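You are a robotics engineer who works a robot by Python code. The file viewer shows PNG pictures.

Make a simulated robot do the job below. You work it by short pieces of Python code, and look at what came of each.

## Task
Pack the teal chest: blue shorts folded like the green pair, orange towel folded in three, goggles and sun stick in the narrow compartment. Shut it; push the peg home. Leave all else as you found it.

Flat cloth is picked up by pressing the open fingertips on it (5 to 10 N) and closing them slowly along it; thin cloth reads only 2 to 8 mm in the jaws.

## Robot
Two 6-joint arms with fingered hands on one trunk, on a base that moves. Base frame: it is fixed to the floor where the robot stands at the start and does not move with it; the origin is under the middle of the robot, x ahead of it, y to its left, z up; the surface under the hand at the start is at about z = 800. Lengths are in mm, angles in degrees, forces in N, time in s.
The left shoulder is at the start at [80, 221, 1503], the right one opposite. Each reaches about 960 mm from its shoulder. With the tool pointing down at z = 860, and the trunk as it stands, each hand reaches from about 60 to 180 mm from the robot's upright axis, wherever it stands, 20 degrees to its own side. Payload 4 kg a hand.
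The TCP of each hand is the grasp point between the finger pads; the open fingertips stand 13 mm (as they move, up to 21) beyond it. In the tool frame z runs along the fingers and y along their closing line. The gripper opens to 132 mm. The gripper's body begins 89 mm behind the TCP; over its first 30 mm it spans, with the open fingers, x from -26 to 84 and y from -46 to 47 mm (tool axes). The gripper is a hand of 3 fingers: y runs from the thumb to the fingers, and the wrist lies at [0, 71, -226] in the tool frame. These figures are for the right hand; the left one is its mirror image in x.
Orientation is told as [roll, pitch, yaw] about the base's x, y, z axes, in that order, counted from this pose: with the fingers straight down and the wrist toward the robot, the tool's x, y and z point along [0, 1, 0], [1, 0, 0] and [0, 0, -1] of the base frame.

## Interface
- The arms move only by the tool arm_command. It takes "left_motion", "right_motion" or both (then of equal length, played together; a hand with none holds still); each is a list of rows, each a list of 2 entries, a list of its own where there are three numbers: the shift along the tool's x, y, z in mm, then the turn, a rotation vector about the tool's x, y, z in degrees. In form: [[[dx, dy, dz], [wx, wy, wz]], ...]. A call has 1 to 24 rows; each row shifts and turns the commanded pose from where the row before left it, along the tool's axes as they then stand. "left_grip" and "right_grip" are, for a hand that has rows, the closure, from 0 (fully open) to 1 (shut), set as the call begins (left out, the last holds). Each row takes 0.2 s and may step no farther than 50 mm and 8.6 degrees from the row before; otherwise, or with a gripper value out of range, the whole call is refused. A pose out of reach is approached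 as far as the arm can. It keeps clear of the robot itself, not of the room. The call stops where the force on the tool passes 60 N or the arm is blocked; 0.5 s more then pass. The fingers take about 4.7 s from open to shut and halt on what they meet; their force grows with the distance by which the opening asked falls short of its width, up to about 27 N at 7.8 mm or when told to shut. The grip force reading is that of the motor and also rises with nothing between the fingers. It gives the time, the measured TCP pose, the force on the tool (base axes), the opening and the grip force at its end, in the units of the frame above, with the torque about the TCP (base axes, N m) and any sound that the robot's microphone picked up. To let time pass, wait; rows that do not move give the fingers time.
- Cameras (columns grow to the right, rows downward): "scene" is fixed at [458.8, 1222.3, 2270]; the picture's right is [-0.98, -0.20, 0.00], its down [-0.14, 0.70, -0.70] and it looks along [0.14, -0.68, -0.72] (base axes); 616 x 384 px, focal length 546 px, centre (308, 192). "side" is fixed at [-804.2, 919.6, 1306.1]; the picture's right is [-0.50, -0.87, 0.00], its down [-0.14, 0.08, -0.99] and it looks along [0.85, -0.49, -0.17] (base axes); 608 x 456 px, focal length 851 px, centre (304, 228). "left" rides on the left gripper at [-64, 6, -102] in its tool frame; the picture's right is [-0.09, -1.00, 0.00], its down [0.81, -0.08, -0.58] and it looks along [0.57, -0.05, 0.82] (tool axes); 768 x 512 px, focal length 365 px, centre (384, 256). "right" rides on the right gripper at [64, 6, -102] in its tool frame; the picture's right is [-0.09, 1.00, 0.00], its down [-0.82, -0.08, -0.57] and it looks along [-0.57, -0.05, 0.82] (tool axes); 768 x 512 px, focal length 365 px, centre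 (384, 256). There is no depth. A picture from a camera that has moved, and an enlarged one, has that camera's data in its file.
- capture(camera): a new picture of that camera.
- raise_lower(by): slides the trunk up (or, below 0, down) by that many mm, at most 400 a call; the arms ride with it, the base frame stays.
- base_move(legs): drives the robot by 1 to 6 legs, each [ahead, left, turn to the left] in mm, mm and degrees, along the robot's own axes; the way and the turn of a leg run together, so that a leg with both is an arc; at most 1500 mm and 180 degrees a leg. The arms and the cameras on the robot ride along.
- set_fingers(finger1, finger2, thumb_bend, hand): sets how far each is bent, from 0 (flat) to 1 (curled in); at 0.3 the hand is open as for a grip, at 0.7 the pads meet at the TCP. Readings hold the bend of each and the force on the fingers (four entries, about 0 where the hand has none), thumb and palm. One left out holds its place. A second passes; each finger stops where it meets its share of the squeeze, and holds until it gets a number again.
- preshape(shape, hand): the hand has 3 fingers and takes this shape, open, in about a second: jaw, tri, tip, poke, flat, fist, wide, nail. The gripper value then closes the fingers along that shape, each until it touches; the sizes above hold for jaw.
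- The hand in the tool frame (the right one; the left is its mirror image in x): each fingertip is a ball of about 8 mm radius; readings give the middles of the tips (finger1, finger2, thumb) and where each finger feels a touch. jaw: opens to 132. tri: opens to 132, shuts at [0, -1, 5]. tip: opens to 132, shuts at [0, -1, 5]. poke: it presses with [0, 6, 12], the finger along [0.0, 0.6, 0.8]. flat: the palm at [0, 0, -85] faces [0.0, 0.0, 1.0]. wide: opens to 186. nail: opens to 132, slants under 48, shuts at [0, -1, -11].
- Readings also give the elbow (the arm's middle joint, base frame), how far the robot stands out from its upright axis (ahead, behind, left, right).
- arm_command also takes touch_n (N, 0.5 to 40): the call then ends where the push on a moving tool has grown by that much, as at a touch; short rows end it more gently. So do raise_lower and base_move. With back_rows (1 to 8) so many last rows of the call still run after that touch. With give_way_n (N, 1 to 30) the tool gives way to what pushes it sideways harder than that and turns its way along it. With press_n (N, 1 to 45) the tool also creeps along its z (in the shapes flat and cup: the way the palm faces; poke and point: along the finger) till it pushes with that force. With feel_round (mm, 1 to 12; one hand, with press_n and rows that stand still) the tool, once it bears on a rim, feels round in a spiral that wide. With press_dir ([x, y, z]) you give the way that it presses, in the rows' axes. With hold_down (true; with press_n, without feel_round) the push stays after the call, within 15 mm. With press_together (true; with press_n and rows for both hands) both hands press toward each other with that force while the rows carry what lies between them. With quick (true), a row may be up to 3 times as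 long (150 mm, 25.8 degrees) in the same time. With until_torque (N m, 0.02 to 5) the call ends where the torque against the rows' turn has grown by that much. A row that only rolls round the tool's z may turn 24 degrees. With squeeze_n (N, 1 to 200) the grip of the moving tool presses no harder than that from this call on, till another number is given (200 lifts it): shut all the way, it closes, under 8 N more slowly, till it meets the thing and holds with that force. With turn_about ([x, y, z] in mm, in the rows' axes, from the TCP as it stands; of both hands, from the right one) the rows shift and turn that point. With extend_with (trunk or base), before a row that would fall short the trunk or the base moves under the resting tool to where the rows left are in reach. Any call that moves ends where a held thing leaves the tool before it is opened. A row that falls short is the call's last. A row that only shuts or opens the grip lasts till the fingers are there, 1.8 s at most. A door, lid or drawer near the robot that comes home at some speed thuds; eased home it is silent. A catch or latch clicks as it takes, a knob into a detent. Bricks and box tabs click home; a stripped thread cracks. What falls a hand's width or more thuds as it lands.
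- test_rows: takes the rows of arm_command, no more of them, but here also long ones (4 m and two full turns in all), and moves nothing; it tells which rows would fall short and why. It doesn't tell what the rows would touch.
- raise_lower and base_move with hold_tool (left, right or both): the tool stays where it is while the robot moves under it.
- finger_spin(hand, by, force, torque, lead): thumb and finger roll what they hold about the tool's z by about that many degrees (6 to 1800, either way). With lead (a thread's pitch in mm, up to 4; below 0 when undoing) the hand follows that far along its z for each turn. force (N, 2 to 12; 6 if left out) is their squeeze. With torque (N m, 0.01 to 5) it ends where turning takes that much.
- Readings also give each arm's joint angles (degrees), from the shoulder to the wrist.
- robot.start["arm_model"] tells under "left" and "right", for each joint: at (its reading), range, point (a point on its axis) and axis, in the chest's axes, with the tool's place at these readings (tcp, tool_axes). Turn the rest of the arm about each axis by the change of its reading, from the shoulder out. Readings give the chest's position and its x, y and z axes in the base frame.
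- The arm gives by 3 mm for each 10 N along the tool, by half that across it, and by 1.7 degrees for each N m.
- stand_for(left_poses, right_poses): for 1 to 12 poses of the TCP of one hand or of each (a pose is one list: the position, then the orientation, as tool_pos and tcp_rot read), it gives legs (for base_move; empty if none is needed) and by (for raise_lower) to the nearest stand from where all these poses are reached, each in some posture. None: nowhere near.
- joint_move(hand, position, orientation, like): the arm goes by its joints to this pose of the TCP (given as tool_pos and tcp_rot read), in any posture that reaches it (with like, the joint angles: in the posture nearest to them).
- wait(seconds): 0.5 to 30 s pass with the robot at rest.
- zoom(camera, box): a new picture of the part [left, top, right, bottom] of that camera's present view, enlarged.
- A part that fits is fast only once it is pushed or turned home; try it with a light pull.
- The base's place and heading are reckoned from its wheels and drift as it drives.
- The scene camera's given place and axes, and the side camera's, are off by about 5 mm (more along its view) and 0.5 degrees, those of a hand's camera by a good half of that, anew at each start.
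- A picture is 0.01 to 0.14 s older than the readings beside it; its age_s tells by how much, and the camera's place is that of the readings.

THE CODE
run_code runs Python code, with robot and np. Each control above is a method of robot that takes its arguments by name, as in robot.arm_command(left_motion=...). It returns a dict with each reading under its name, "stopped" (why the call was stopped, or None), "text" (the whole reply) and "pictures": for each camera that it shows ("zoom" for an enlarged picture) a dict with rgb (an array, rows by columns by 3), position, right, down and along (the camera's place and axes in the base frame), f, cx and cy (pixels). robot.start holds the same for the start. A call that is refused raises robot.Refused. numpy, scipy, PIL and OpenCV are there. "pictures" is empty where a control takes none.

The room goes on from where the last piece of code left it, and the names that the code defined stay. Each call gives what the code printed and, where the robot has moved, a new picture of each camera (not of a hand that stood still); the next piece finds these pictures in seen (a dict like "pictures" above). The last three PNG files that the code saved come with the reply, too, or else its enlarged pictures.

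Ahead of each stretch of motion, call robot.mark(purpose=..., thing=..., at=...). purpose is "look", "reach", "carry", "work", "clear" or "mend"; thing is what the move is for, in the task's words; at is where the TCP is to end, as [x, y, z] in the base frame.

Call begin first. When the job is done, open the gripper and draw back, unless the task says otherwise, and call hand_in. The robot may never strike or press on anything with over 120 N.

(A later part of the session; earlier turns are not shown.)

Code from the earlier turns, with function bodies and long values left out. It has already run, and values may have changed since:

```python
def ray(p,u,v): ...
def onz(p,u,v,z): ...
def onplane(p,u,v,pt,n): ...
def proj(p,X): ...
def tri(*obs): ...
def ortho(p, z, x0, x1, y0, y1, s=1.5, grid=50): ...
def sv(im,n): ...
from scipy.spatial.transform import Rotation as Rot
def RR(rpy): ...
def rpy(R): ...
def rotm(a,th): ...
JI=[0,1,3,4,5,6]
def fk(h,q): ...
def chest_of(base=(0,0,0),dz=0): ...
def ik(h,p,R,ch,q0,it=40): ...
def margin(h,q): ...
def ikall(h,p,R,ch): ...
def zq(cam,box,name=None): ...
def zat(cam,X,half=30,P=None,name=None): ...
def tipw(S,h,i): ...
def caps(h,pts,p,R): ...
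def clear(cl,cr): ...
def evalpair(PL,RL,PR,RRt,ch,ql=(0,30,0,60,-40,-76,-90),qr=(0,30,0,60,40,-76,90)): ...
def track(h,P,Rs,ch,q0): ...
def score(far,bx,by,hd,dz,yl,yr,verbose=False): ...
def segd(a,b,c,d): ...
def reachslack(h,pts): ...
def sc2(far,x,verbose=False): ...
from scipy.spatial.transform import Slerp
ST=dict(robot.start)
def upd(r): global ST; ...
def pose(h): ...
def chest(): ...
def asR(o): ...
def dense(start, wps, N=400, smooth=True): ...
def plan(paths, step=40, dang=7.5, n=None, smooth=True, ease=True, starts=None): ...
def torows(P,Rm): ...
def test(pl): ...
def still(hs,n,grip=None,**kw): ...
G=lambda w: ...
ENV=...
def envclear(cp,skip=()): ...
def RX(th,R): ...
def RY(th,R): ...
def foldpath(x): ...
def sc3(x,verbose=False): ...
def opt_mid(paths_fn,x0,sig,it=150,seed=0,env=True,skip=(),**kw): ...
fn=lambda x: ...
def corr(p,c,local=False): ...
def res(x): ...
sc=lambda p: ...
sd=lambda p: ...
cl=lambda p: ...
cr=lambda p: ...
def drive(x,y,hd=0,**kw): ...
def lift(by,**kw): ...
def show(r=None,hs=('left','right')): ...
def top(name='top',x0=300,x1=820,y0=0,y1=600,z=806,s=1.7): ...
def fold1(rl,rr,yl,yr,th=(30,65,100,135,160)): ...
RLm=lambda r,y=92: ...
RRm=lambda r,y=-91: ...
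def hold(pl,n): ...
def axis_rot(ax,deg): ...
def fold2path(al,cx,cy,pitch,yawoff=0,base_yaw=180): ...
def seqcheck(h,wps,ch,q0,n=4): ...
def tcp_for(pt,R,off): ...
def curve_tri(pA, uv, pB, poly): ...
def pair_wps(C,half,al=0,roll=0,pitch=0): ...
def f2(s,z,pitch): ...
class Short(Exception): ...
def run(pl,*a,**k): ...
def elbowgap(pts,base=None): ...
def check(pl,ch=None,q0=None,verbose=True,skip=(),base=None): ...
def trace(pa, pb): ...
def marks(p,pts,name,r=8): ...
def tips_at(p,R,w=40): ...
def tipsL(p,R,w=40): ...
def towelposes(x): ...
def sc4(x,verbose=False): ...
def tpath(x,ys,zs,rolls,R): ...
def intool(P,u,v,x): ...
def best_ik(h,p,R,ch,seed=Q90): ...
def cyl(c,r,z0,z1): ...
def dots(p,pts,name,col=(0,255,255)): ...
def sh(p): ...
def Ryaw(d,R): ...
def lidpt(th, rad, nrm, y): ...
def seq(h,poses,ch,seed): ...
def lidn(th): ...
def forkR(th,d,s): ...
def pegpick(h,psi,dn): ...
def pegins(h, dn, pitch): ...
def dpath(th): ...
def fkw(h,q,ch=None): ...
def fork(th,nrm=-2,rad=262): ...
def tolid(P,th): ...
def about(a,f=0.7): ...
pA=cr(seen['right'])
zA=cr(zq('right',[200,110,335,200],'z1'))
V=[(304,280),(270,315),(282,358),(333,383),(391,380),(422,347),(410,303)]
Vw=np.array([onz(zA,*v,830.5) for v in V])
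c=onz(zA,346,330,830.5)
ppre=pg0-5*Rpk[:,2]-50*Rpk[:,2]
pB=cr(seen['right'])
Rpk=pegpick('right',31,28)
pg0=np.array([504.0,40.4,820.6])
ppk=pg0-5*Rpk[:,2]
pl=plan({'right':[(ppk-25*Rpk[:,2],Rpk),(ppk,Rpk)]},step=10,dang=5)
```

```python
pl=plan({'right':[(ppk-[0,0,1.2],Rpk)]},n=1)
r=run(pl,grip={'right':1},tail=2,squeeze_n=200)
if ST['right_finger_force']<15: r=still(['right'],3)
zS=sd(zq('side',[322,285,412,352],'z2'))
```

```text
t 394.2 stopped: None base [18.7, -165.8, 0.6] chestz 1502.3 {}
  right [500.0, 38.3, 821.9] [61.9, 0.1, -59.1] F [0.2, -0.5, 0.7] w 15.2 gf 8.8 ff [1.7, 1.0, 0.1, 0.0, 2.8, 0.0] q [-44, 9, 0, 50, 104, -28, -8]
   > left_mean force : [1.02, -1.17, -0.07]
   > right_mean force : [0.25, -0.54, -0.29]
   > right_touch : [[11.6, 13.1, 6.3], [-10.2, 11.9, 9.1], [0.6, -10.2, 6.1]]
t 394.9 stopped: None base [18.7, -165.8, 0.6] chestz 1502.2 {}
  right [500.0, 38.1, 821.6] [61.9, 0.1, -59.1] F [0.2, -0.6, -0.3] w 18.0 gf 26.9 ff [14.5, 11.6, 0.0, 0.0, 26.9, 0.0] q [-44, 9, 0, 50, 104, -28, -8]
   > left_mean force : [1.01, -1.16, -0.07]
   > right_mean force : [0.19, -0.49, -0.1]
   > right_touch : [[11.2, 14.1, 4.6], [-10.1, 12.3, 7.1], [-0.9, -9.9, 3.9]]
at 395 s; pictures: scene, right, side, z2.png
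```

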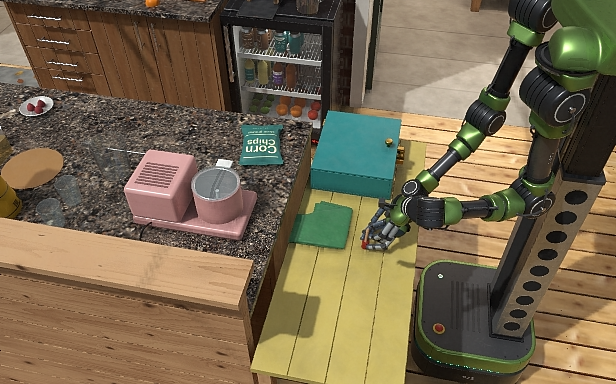

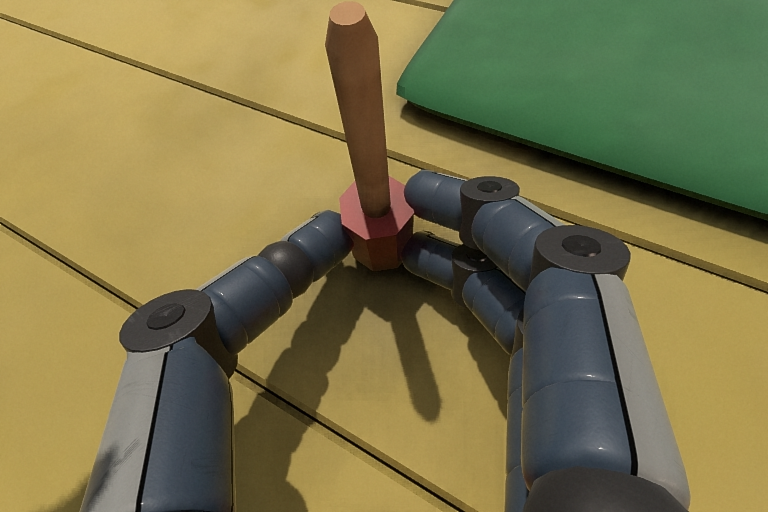

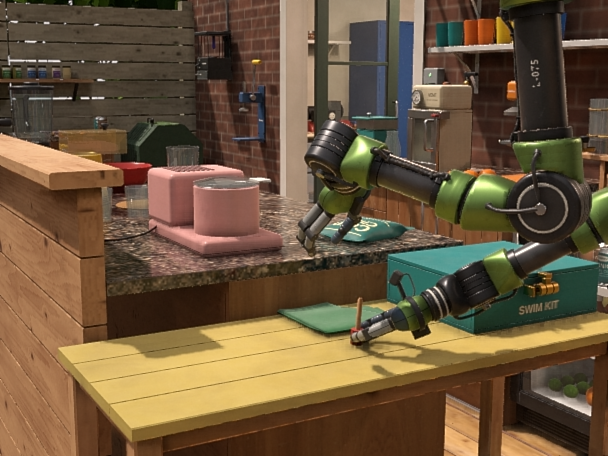

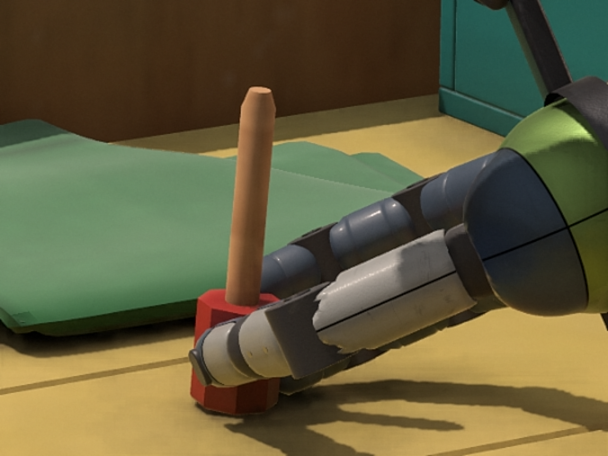

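```python
robot.mark(purpose='carry',thing='peg',at=[421,-485,877])
pl=plan({'right':[([492,28,870],Rpk)]},step=15)
r=run(pl)
pC=cr(robot.capture(camera='right')['pictures']['right'])
zP=cr(zq('right',[170,0,590,280],'z1'))
zS=sd(zq('side',[325,262,415,329],'z2'))
zC=sc(zq('scene',[345,210,409,250],'z3'))
```

```text
t 396.2 stopped: None base [18.7, -165.8, 0.6] chestz 1502.3 {}
  right [491.9, 28.1, 870.0] [62.2, 0.0, -59.1] F [0.7, -0.2, -1.0] w 18.0 gf 27.0 ff [14.6, 11.5, 0.0, 0.0, 26.8, 0.0] q [-44, 1, 0, 69, 83, -28, 15]
   > right_touch : [[11.3, 13.6, 4.1], [-9.5, 11.3, 6.6], [-0.7, -9.9, 3.8]]
at 396 s; pictures: scene, right, side, z1.png, z2.png, z3.png
```

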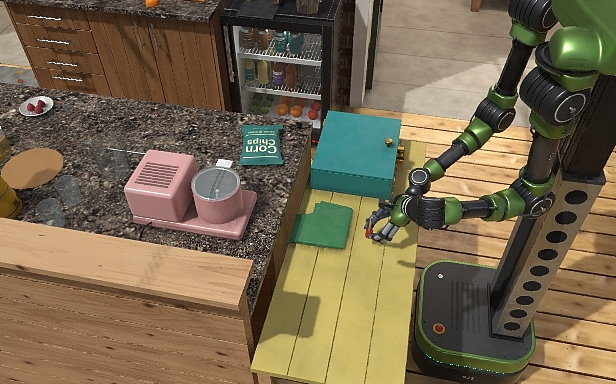

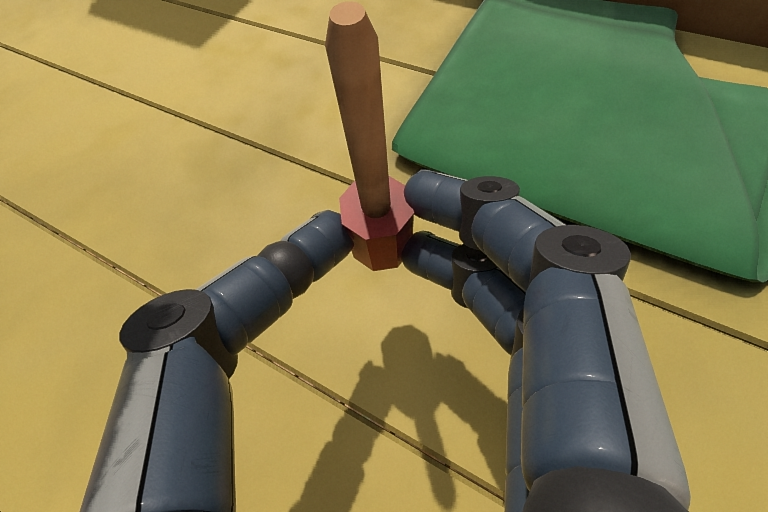

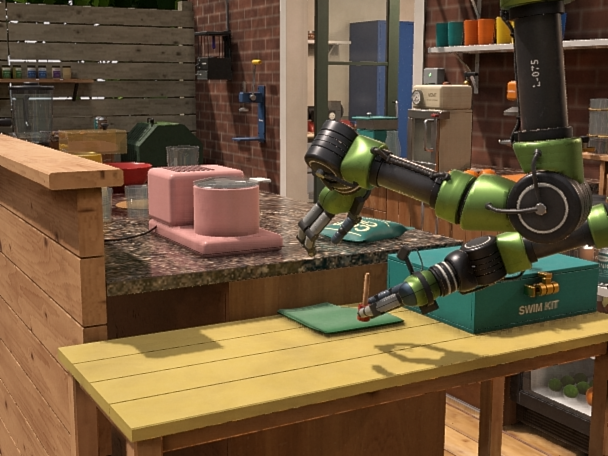

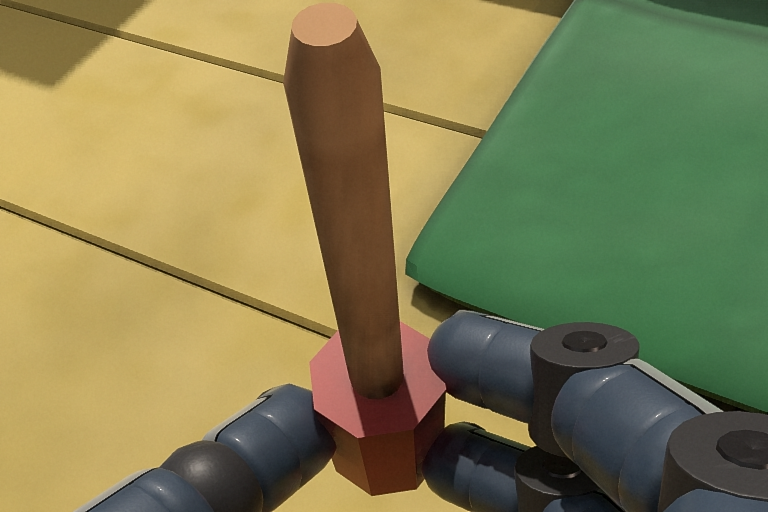

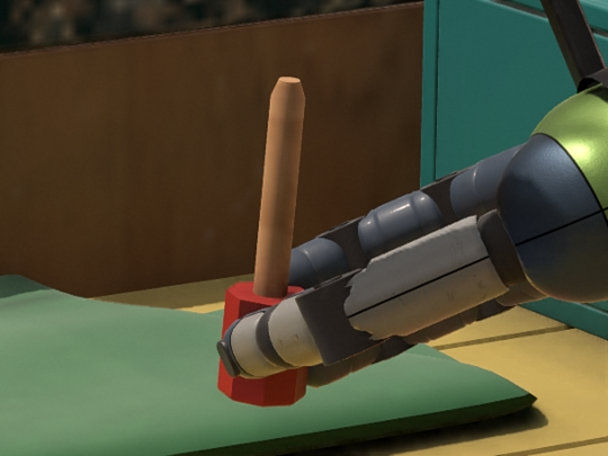

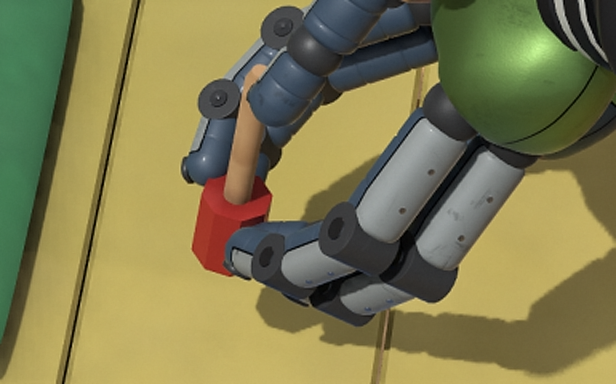

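```python
zS0=sd(zq('side',[322,292,398,349]))
o_,d_=ray(zS0,281,51);tt=np.array([503.9,40.1,892.7]);offS=tt-(o_+d_*((tt-o_)@d_)/(d_@d_));print('side offset',offS)
def shf(p,o):
    p=dict(p);p['position']=np.array(p['position'])+o;return p
zS2=shf(zS,offS)
Tip,e1=tri((zP,324,24),(zS2,290,80));Hd,e2=tri((zP,377,379),(zS2,270,290));print(Tip,e1,Hd,e2,np.linalg.norm(Tip-Hd))
pT,RT=pose('right')
tipT=RT.T@(Tip-pT);hdT=RT.T@(Hd-pT);axT=(tipT-hdT)/np.linalg.norm(tipT-hdT);print(tipT.round(1),hdT.round(1),axT.round(3))
def insR(pitch,axw=(0.012,1,0)):
    axw=np.array(axw)/np.linalg.norm(axw)
    zt=np.array([0,0,1.]);u=zt-axT*(axT@zt);u/=np.linalg.norm(u)
    w=np.array([np.cos(np.radians(pitch)),0,-np.sin(np.radians(pitch))]);w-=axw*(axw@w);w/=np.linalg.norm(w)
    return np.c_[axw,w,np.cross(axw,w)]@np.c_[axT,u,np.cross(axT,u)].T
Ri=insR(3);print(Ri.round(2))
HA=np.array([423.5,-397,877.7])
pins=lambda tipy:np.array([HA[0]+0.012*(tipy-HA[1]),tipy,HA[2]])-Ri@tipT
for ty in (-412,-334):
    p=pins(ty);print(ty,p.round(1),[(p+Ri@np.array(t)).round(1).tolist() for t in ST['right_fingertips']])
```

```text
side offset [ 1.63  3.2  -1.68]
[492.4  24.2 942. ] [0.6, 0.6] [495.8  27.9 880.9] [0.5, 0.5] 61.306280265564986
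[ 63.    3.6 -35. ] [11.2  2.2 -2.2] [ 0.84  0.02 -0.53]
[[ 0.54  0.07  0.84]
 [ 0.84  0.02 -0.54]
 [-0.06  1.   -0.04]]
-412 [ 418.2 -483.9  876.1] [[431.1, -476.7, 894.2], [416.6, -497.6, 892.6], [418.9, -486.1, 859.3]]
-334 [ 419.2 -405.9  876.1] [[432.0, -398.7, 894.2], [417.6, -419.6, 892.6], [419.8, -408.1, 859.3]]
at 396 s; pictures: 615_zoom.png
```

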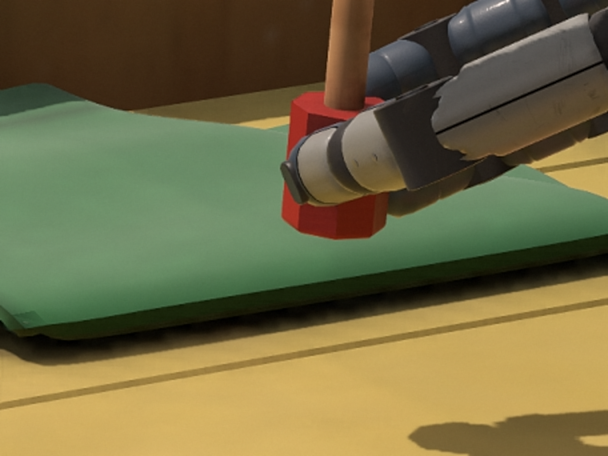

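```python
Ri=insR(-2)
HA=np.array([423.0,-397,877.7])
pins=lambda tipy:np.array([HA[0]+0.012*(tipy-HA[1]),tipy,HA[2]])-Ri@tipT
SL=Slerp([0,1],Rot.from_matrix([RT,Ri]))
Rbr=RY(-15,RX(-55,RR([0,0,90])))
pl_,Rl_=pose('left');SB=Slerp([0,1],Rot.from_matrix([Rl_,Rbr]))
WR=[([450,-60,940],SL(.2).as_matrix()),([415,-250,965],SL(.6).as_matrix()),([405,-440,950],SL(.92).as_matrix()),([405,-495,905],Ri),(pins(-413)+[-4,0,0],Ri)]
WL=[(pl_+[0,-3,0],Rl_),([472,80,985],SB(.25).as_matrix()),([465,-30,925],SB(.65).as_matrix()),([461,-110,885],SB(.9).as_matrix()),([459,-160,868],Rbr)]
pl=plan({'right':WR,'left':WL},step=36,dang=7)
o,q=check(pl,skip=('peg',))
print(o[:,[1,4,5,6]].round().T)
print(test(pl) if False else '')
```

```text
rows 19 L err 0 marg 17 dq 8 | R err 0 marg 30 dq 18 | clear 92 at 0 env (-5, 'chest', 4, 'right', 19) elbow 54 qend {'left': [1, 3, 0, 59, 93, -95, 47], 'right': [-11, -28, 0, 86, -68, -37, 94]}
[[ 23.  23.  23.  24.  24.  22.  20.  19.  19.  19.  18.  17.  17.  17.  18.  18.  18.  18.  19.  20.]
 [ 56.  62.  59.  52.  46.  41.  37.  34.  32.  31.  31.  31.  31.  30.  30.  30.  31.  34.  35.  38.]
 [  1.  18.  18.  15.  12.  11.   9.   8.   7.   6.   5.   4.   5.   6.   7.   8.   9.   7.   4.   5.]
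 [ 92. 100. 108. 113. 124. 141. 158. 176. 191. 198. 210. 229. 251. 267. 268. 266. 258. 238. 209. 177.]]
at 396 s; pictures: none, as the robot has not moved
```

```python
def qpath(h,pl,ch=None):
    q=np.array(ST[h+'_joint angles']);out=[]
    for p,R in zip(*pl[h]):
        q,e,_=ik(h,p,R,ch or chest(),q);out.append(q[JI].round())
    return np.array(out).astype(int)
print(qpath('right',pl).T)
WR=[([455,-50,945],RY(12,SL(.15).as_matrix())),([420,-240,970],RY(18,SL(.55).as_matrix())),([405,-440,950],RY(12,SL(.92).as_matrix())),([405,-495,905],RY(3,Ri)),(pins(-413)+[-4,0,0],Ri)]
pl=plan({'right':WR,'left':WL},step=36,dang=7)
o,q=check(pl,skip=('peg',));print(qpath('right',pl).T)
t=robot.test_rows(left_motion=torows(*pl['left']),right_motion=torows(*pl['right']));print(t['text'][:600])
```

```text
[[-44 -45 -46 -47 -48 -49 -50 -51 -51 -51 -49 -45 -40 -34 -27 -19 -10  -7  -8 -11]
 [  2  -3  -7 -10 -14 -16 -19 -22 -25 -27 -30 -33 -35 -36 -36 -36 -35 -32 -31 -28]
 [ 68  78  87  95 101 106 110 113 115 116 116 116 115 112 109 106 100  94  90  86]
 [ 83  65  47  31  20   9   0  -8 -15 -21 -26 -31 -35 -40 -46 -50 -55 -63 -66 -68]
 [-28 -27 -29 -32 -36 -41 -46 -51 -55 -58 -60 -60 -58 -55 -51 -45 -38 -35 -35 -37]
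 [ 15  33  50  63  72  80  85  88  90  91  91  89  87  85  83  81  80  85  89  94]]
rows 19 L err 0 marg 17 dq 8 | R err 0 marg 24 dq 21 | clear 92 at 0 env (-5, 'chest', 4, 'right', 19) elbow 54 qend {'left': [1, 3, 0, 59, 93, -95, 47], 'right': [-11, -28, 0, 86, -68, -37, 94]}
[[-44 -44 -44 -43 -42 -42 -41 -41 -39 -38 -37 -34 -31 -27 -23 -17  -9  -7  -8 -11]
 [  2  -2  -6  -8 -11 -13 -15 -18 -20 -22 -25 -29 -32 -34 -35 -36 -35 -33 -31 -28]
 [ 68  79  89  97 104 109 114 118 121 122 123 123 122 119 116 111 104  96  91  86]
 [ 83  64  49  39  33  25  18  12   7   1  -5 -11 -18 -24 -31 -37 -45 -56 -62 -68]
 [-28 -30 -35 -43 -50 -56 -63 -69 -74 -79 -78 -76 -73 -68 -63 -54 -44 -37 -36 -37]
 [ 15  36  53  64  71  75  77  77  76  74  72  70  67  65  64  65  67  78  86  94]]
every row is in reach
left fingertips at the last pose, as now bent (base frame): [[478.0, -146.0, 844.0], [455.0, -146.0, 837.0], [453.0, -182.0, 891.0]]
right fingertips at the last pose, as now bent (base frame): [[427.0, -478.0, 896.0], [414.0, -497.0, 893.0], [419.0, -487.0, 861.0]]
at 396 s; pictures: scene, side
```

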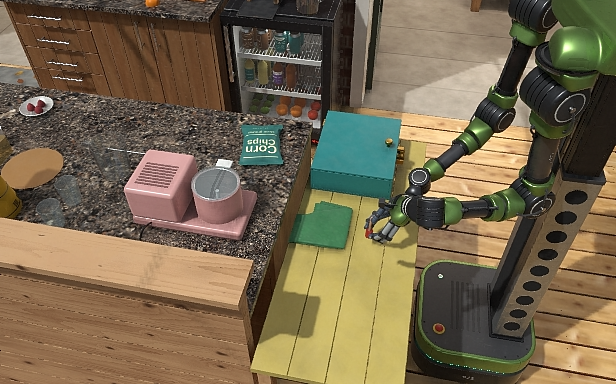

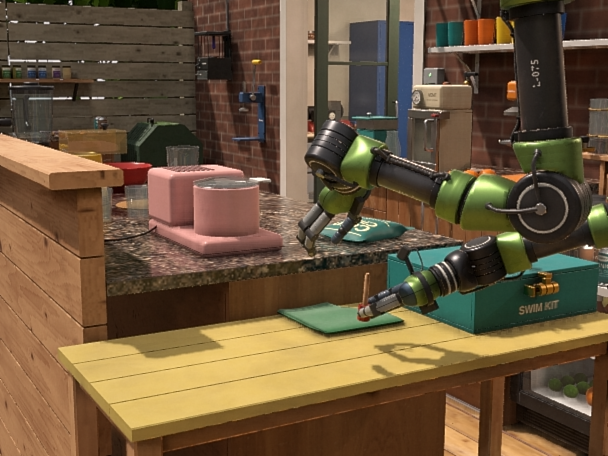

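```python
robot.mark(purpose='carry',thing='peg',at=pins(-413).round().tolist())
r=run(pl,grip={'left':G(3)})
pD=cr(robot.capture(camera='right')['pictures']['right'])
zC=sc(zq('scene',[384,132,432,170],'z3'))
zS=sd(zq('side',[510,255,600,322],'z2'))
```

```text
t 400.6 stopped: None base [18.7, -165.8, 0.6] chestz 1502.3 {}
  right [416.4, -485.7, 877.6] [-160.1, -88.0, 127.4] F [-1.6, -0.5, 0.6] w 18.4 gf 27.3 ff [14.9, 11.9, 0.1, 0.1, 26.2, 0.0] q [-11, -29, 0, 87, -68, -36, 94]
  left [459.2, -160.6, 867.7] [-25.2, 52.2, 69.7] F [3.0, -0.3, -2.5] w 2.8 gf 0.1 ff [0.0, 0.0, 0.1, 0.0, 0.0, 0.0] q [1, 2, 0, 60, 93, -95, 48]
   > right_touch : [[11.0, 13.7, 5.3], [-8.4, 11.9, 8.4], [0.5, -9.6, 4.3]]
at 401 s; pictures: scene, right, left, side, z3.png, z2.png
```

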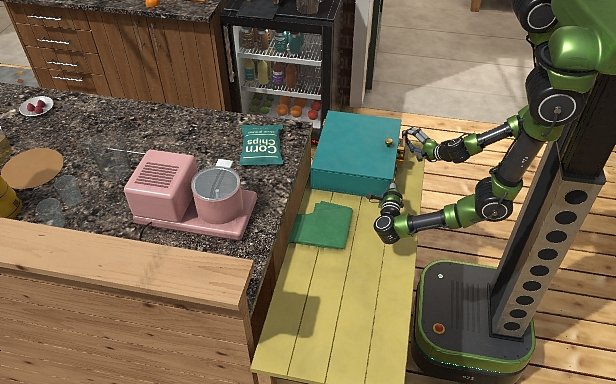

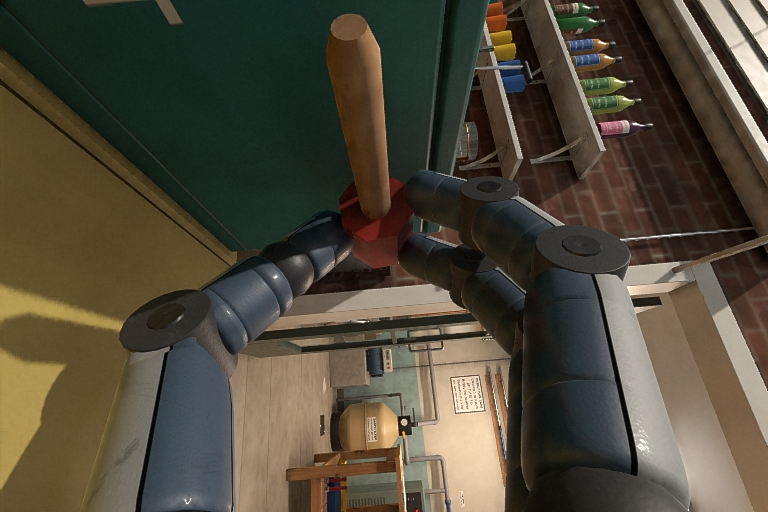

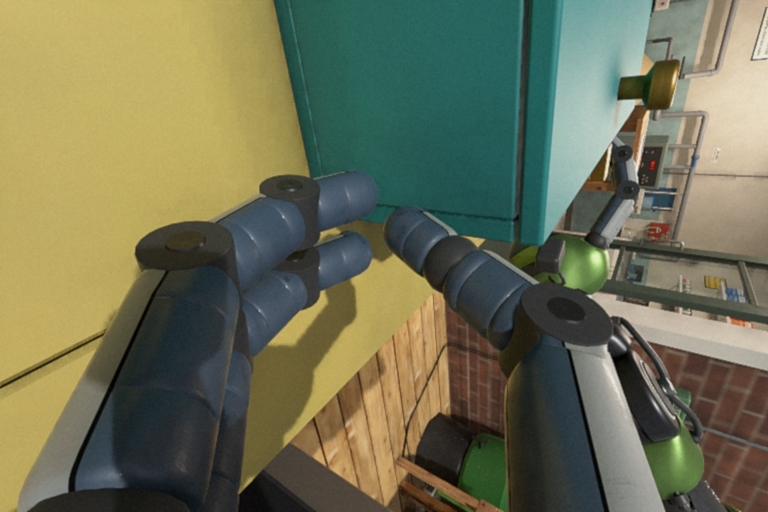

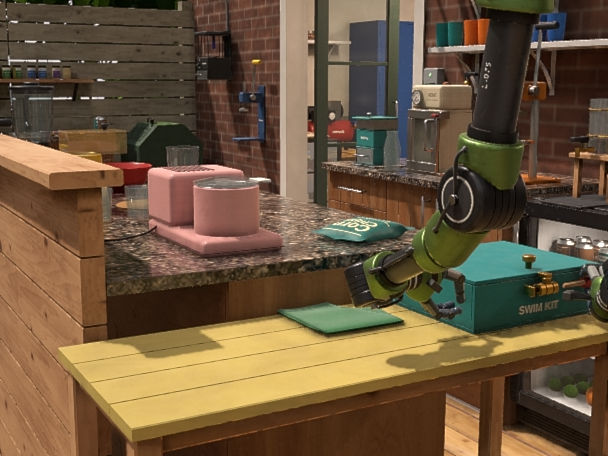

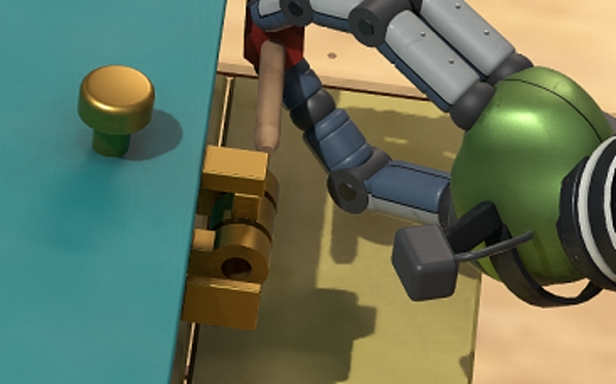

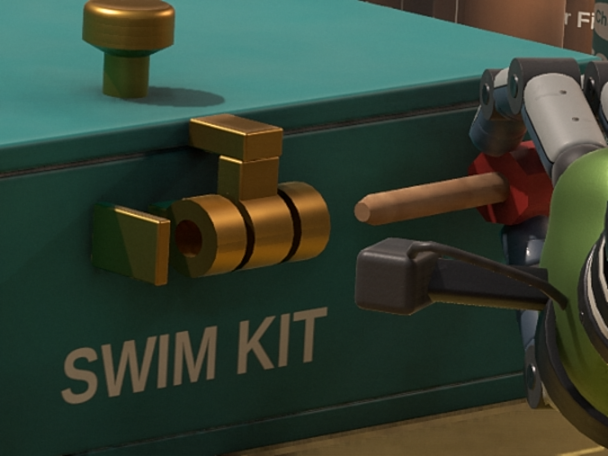

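```python
zC=sc(zq('scene',[392,133,416,165],'z3'))
zS=sd(zq('side',[532,265,596,313],'z2'))
zP=cr(zq('right',[170,0,590,280],'z1'))
print(zC['rgb'].shape)
```

```text
(384, 616, 3)
at 401 s; pictures: z3.png, z2.png, z1.png
```

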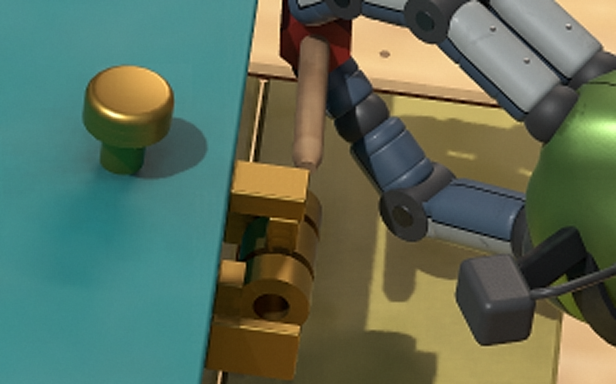

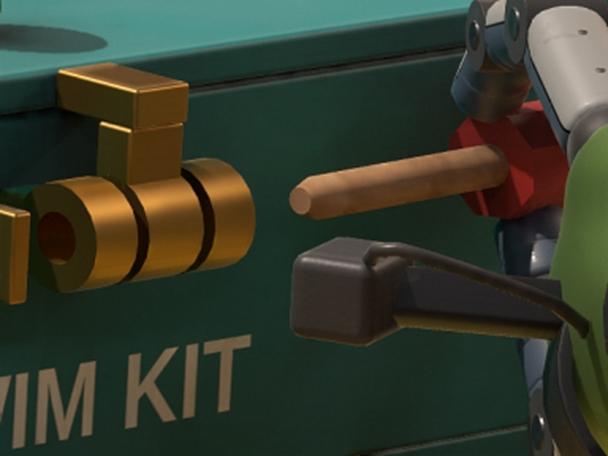

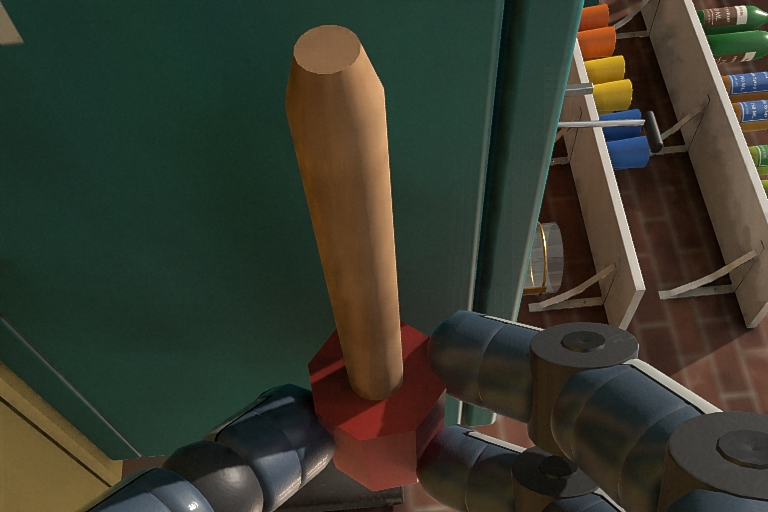

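```python
Tt,e1=tri((zS,300,201),(zC,308,164));Ht,e2=tri((zS,497,166),(zC,315,47));Bt,e3=tri((zS,57,237),(zC,272,306))
print('tip',Tt,e1,'root',Ht,e2,'B',Bt,e3,'len',np.linalg.norm(Tt-Ht),'dir',((Tt-Ht)/np.linalg.norm(Tt-Ht)).round(3))
pT,RT=pose('right')
print('model tip',pT+RT@tipT,'root',pT+RT@hdT)
# hand camera: root stays, tip at 61.5 from it
o_,d_=ray(zP,377,381);Hn=o_+d_*((pT+RT@hdT-o_)@d_)/(d_@d_)
o_,d_=ray(zP,326,49);d_=d_/np.linalg.norm(d_);b=(o_-Hn)@d_;c=(o_-Hn)@(o_-Hn)-61.5**2
print('hand cam root',Hn,'tip',o_+d_*(-b-np.sqrt(b*b-c)))
```

```text
tip [ 415.6 -424.   880.7] [0.7, 0.7] root [ 417.1 -486.3  879.9] [0.6, 0.6] B [ 421.3 -355.6  879.4] [0.0, 0.0] len 62.32318990552395 dir [-0.02  1.    0.01]
model tip [ 420.93 -413.76  879.31] root [ 420.52 -475.06  879.57]
hand cam root [ 421.11 -474.68  878.05] tip [ 418.77 -413.22  877.99]
at 401 s; pictures: none, as the robot has not moved
```

```python
offR=Hn-Ht;print(offR)
def axis_pt(y): return np.array([420.9+0.015*(y+372),y,879.25])
AX=np.array([0.015,1,0]);AX/=np.linalg.norm(AX)
def align(Tt,Ht,ytip,dp=0):
    pT,RT=pose('right');a=(Tt-Ht)/np.linalg.norm(Tt-Ht)
    v=np.cross(a,AX);Q=Rot.from_rotvec(np.radians(dp)*AX).as_matrix()@Rot.from_rotvec(v).as_matrix()
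    tipw_=Tt+offR;return axis_pt(ytip)+offR-Q@(tipw_-pT),Q@RT
p1,R1=align(Tt,Ht,-409,dp=-1.5);print(p1,[(p1+R1@np.array(t)-offR).round(1).tolist() for t in ST['right_fingertips']])
pL=cl(seen['left']);print('wall',onz(pL,322,200,800.5),onz(pL,273,0,800.5),'thumb',tipw(ST,'left',2),'f',tipw(ST,'left',0),tipw(ST,'left',1))
pl=plan({'right':[(p1,R1)],'left':[([459,-174,868],Rbr)]},n=4)
r=run(pl)
zC=sc(zq('scene',[392,133,416,165],'z3'))
zS=sd(zq('side',[532,265,596,313],'z2'))
zP=cr(zq('right',[170,0,590,280],'z1'))
```

```text
[ 4.01 11.62 -1.85]
[ 418.29 -470.53  876.96] [[425.2, -475.0, 898.1], [409.9, -493.1, 894.7], [416.8, -484.8, 862.3]]
wall [ 452.28 -198.14  800.5 ] [ 538.29 -194.12  800.5 ] thumb [ 457.37 -169.69  873.76] f [ 473.68 -158.96  861.65] [ 450.4  -159.48  854.63]
t 402.3 stopped: None base [18.7, -165.8, 0.6] chestz 1502.3 {}
  right [417.8, -470.2, 876.6] [-176.8, -86.5, 141.9] F [-1.4, -0.8, 0.2] w 18.2 gf 26.8 ff [15.3, 10.7, 0.1, 0.0, 25.3, 0.0] q [-20, -27, 0, 84, -69, -46, 102]
  left [458.7, -173.8, 868.1] [-25.2, 52.1, 69.6] F [2.4, -0.4, -2.5] w 2.8 gf 0.0 ff [0.0, 0.0, 0.1, 0.0, 0.0, 0.0] q [-1, 2, 0, 60, 94, -93, 48]
   > right_touch : [[10.6, 14.5, 5.6], [-9.3, 11.9, 7.7], [0.9, -10.7, 3.4]]
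at 402 s; pictures: scene, right, left, side, z3.png, z2.png, z1.png
```

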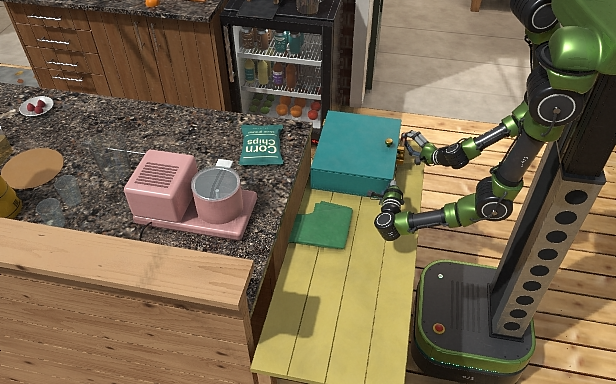

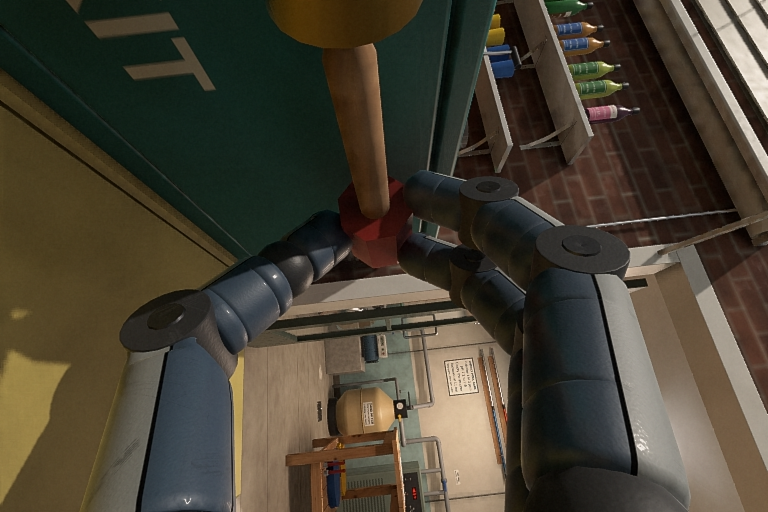

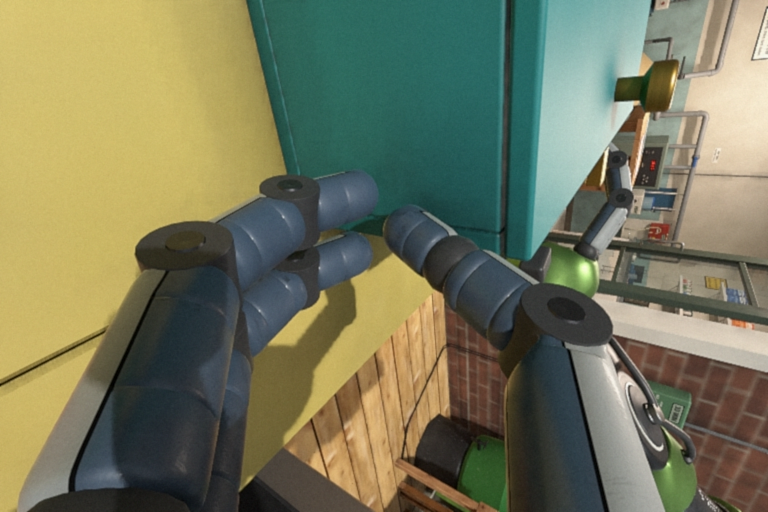

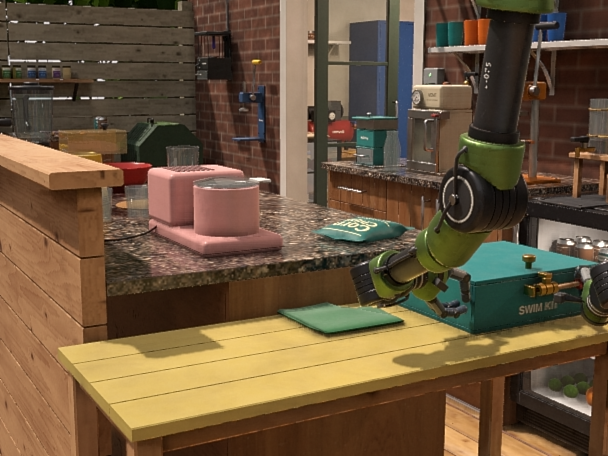

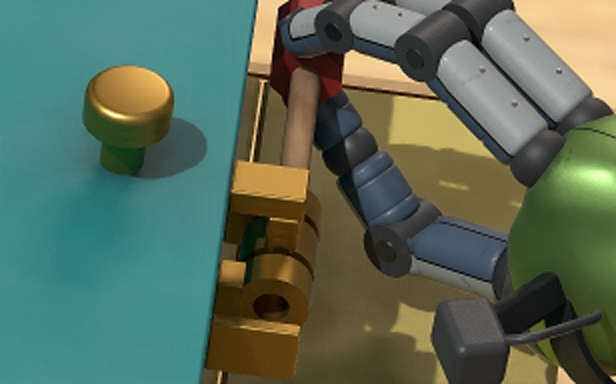

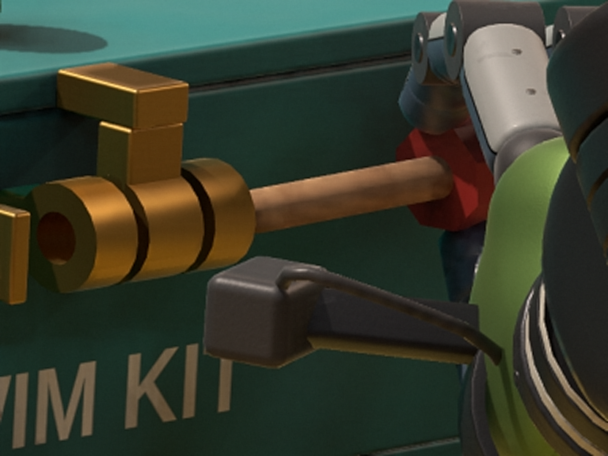

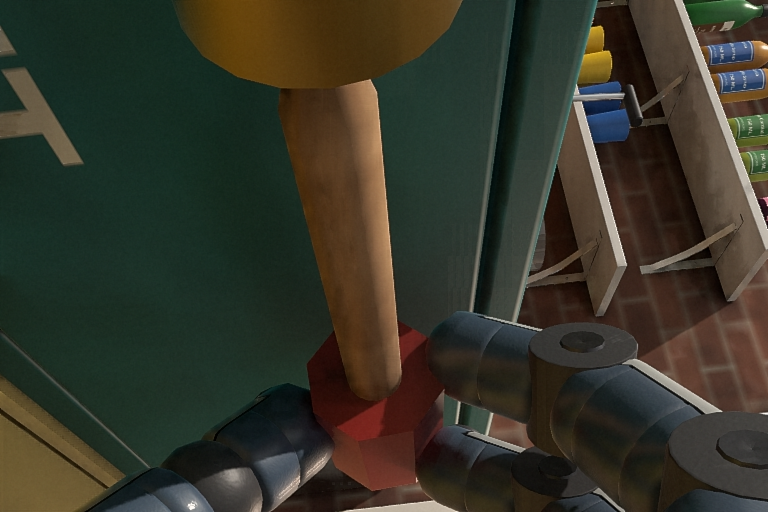

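```python
ys=np.array([-355.5,-403,-415,-440,-471]);AP=np.array([axis_pt(y) for y in ys])
print('side',proj(zS,AP).round(1).tolist());print('scene',proj(zC,AP).round(1).tolist())
print('root',tri((zS,441,179),(zC,306,77)))
print('shaft',curve_tri(zC,(296,163),zS,[(240,213.5),(255,211),(441,179)]))
print('hand',proj(zP,AP+offR).round(1).tolist())
```

```text
side [[57.4, 237.9], [217.3, 212.3], [257.0, 205.9], [339.0, 192.8], [439.1, 176.8]]
scene [[272.5, 306.6], [286.3, 209.4], [289.8, 185.4], [296.8, 135.8], [305.4, 75.5]]
root (array([ 419. , -471.2,  878.7]), [0.1, 0.1])
shaft (array([ 419. , -427.6,  878.3]), np.float64(1.8))
hand [[-344.0, -5364.4], [324.9, -45.7], [342.3, 92.3], [363.8, 263.3], [378.2, 378.2]]
at 402 s; pictures: none, as the robot has not moved
```

```python
robot.mark(purpose='work',thing='peg',at=(p1+AX*74).round().tolist())
pT,RT=pose('right')
Rq=Rot.from_rotvec(np.radians([0.3,0,-0.5])).as_matrix()@RT
pq=pT+[0.6,0,0.7]
pl=plan({'right':[(pq+AX*3,Rq),(pq+AX*66,Rq)]},n=14,ease=False,smooth=False)
o,q=check(pl,skip=('chest','peg'))
try: r=run(pl,touch_n=7)
except Short as e: print('stop',e)
print(r['text'][-500:] if False else ST.get('text','')[:0])
zC=sc(zq('scene',[392,133,416,165],'z3'))
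zS=sd(zq('side',[520,262,584,310],'z2'))
```

```text
rows 14 L err 0 marg 22 dq 0 | R err 0 marg 40 dq 2 | clear 88 at 14 env (343, 'counter', 4, 'right', 2) elbow 113 qend {'left': [-1, 3, 0, 59, 94, -93, 47], 'right': [-41, -22, 0, 81, -61, -63, 109]}
t 403.8 stopped: stopped in row 5 (right hand): the force on the tool changed by as much as was asked; the commanded pose now lies on the row's line, as far along as the tool got base [18.6, -165.6, 0.7] chestz 1502.2 {}
  right [418.8, -456.8, 877.2] [-176.3, -86.6, 140.9] F [-1.0, 1.1, -0.1] w 18.0 gf 26.9 ff [15.0, 11.1, 0.0, 0.0, 25.0, 0.0] q [-25, -26, 0, 84, -67, -50, 104]
   > right_touch : [[10.7, 14.4, 4.7], [-8.2, 12.2, 10.4], [1.1, -10.8, 4.5]]
   > stopped in row 5 (right hand) : the force on the tool changed by as much as was asked; the commanded pose now lies on the row's line, as far along as the tool got
stop stopped in row 5 (right hand): the force on the tool changed by as much as was asked; the commanded pose now lies on the row's line, as far along as the tool got
at 404 s; pictures: scene, right, side, z3.png, z2.png
```

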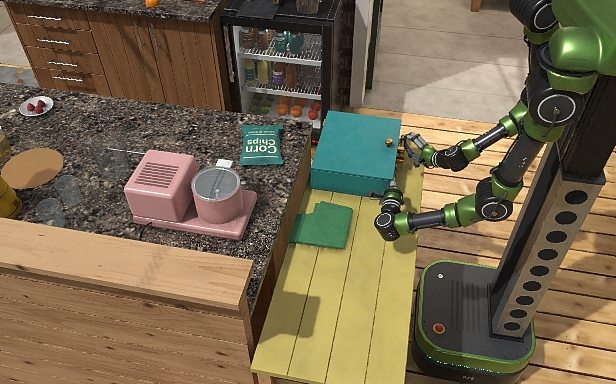

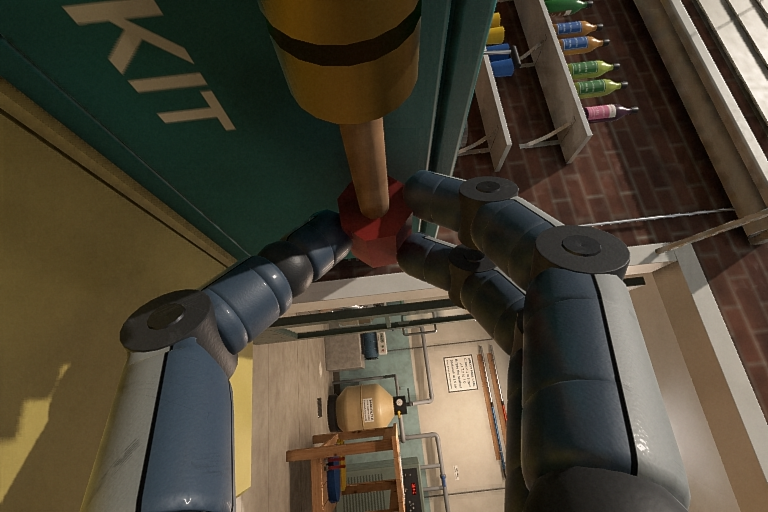

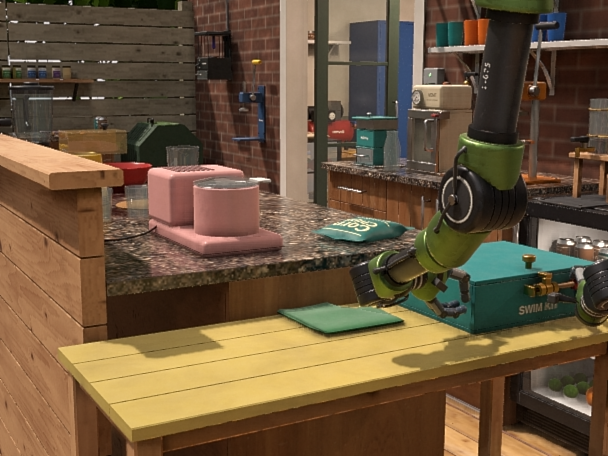

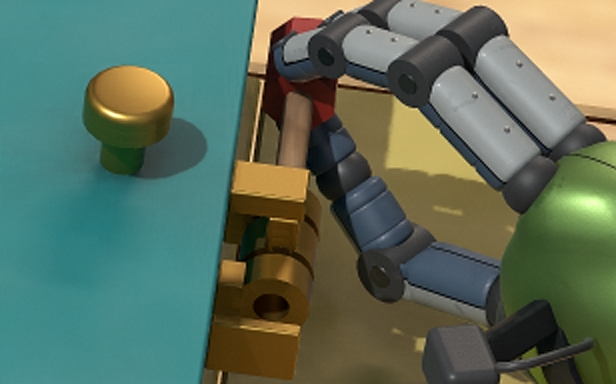

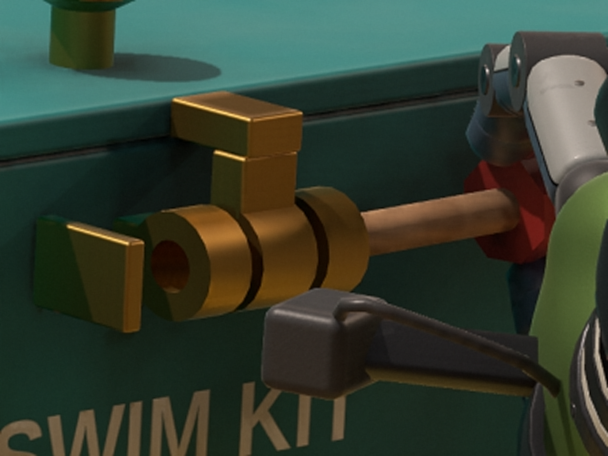

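```python
robot.mark(purpose='work',thing='teal chest (steady it)',at=[459,-181,868])
pl=plan({'left':[([459,-188,868],Rbr)]},n=6,ease=False)
try: r=run(pl,touch_n=3)
except Short as e: print('stop',e)
robot.mark(purpose='work',thing='peg',at=(p1+AX*74).round().tolist())
pT,RT=pose('right')
pl=plan({'right':[(pT+AX*20,RT)]},n=10,ease=False,smooth=False)
try: r=run(pl,touch_n=22)
except Short as e: print('stop',e)
show(r,('left','right'));print(ST['right_wrist_torque'])
zC=sc(zq('scene',[392,133,416,165],'z3'))
zS=sd(zq('side',[520,262,584,310],'z2'))
```

```text
t 405.4 stopped: stopped in row 5 (left hand): the force on the tool changed by as much as was asked; the commanded pose now lies on the row's line, as far along as the tool got base [18.7, -165.9, 0.6] chestz 1502.2 {}
  left [458.5, -180.5, 868.0] [-25.2, 52.1, 69.6] F [2.8, 0.2, -2.9] w 3.8 gf 0.1 ff [0.0, 0.0, 0.0, 0.1, 1.2, 0.0] q [-2, 2, 0, 60, 94, -92, 47]
   > left_touch : [None, None, [-0.4, -10.8, 13.9]]
   > right_touch : [[11.5, 14.4, 4.7], [-7.9, 11.5, 8.9], [0.7, -10.7, 3.8]]
   > stopped in row 5 (left hand) : the force on the tool changed by as much as was asked; the commanded pose now lies on the row's line, as far along as the tool got
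stop stopped in row 5 (left hand): the force on the tool changed by as much as was asked; the commanded pose now lies on the row's line, as far along as the tool got
t 408.0 stopped: None base [18.6, -165.7, 0.6] chestz 1502.2 {}
  right [418.3, -442.4, 876.3] [-175.7, -86.7, 139.9] F [-2.1, -10.9, 1.1] w 17.6 gf 27.1 ff [15.7, 10.3, 0.0, 0.1, 24.1, 0.0] q [-31, -25, 0, 83, -65, -55, 106]
   > left_touch : [None, None, [3.6, -10.2, 13.1]]
   > right_touch : [[10.6, 14.5, 3.9], [-8.6, 10.9, 9.8], [1.0, -11.2, 4.2]]
t 408.0 stopped: None base [18.6, -165.7, 0.6] chestz 1502.2 {}
  left [459.5, -176.8, 868.6] [-25.2, 52.0, 69.7] F [3.8, 10.4, -3.4] w 3.6 gf 0.1 ff [0.0, 0.0, 0.0, 0.0, 11.1, 0.0] q [-2, 2, 0, 61, 94, -92, 48]
  right [418.3, -442.4, 876.3] [-175.7, -86.7, 139.9] F [-2.1, -10.9, 1.1] w 17.6 gf 27.1 ff [15.7, 10.3, 0.0, 0.1, 24.1, 0.0] q [-31, -25, 0, 83, -65, -55, 106]
   > left_touch : [None, None, [3.6, -10.2, 13.1]]
   > right_touch : [[10.6, 14.5, 3.9], [-8.6, 10.9, 9.8], [1.0, -11.2, 4.2]]
[0.19, 0.05, 0.25]
at 408 s; pictures: scene, right, left, side, z3.png, z2.png
```

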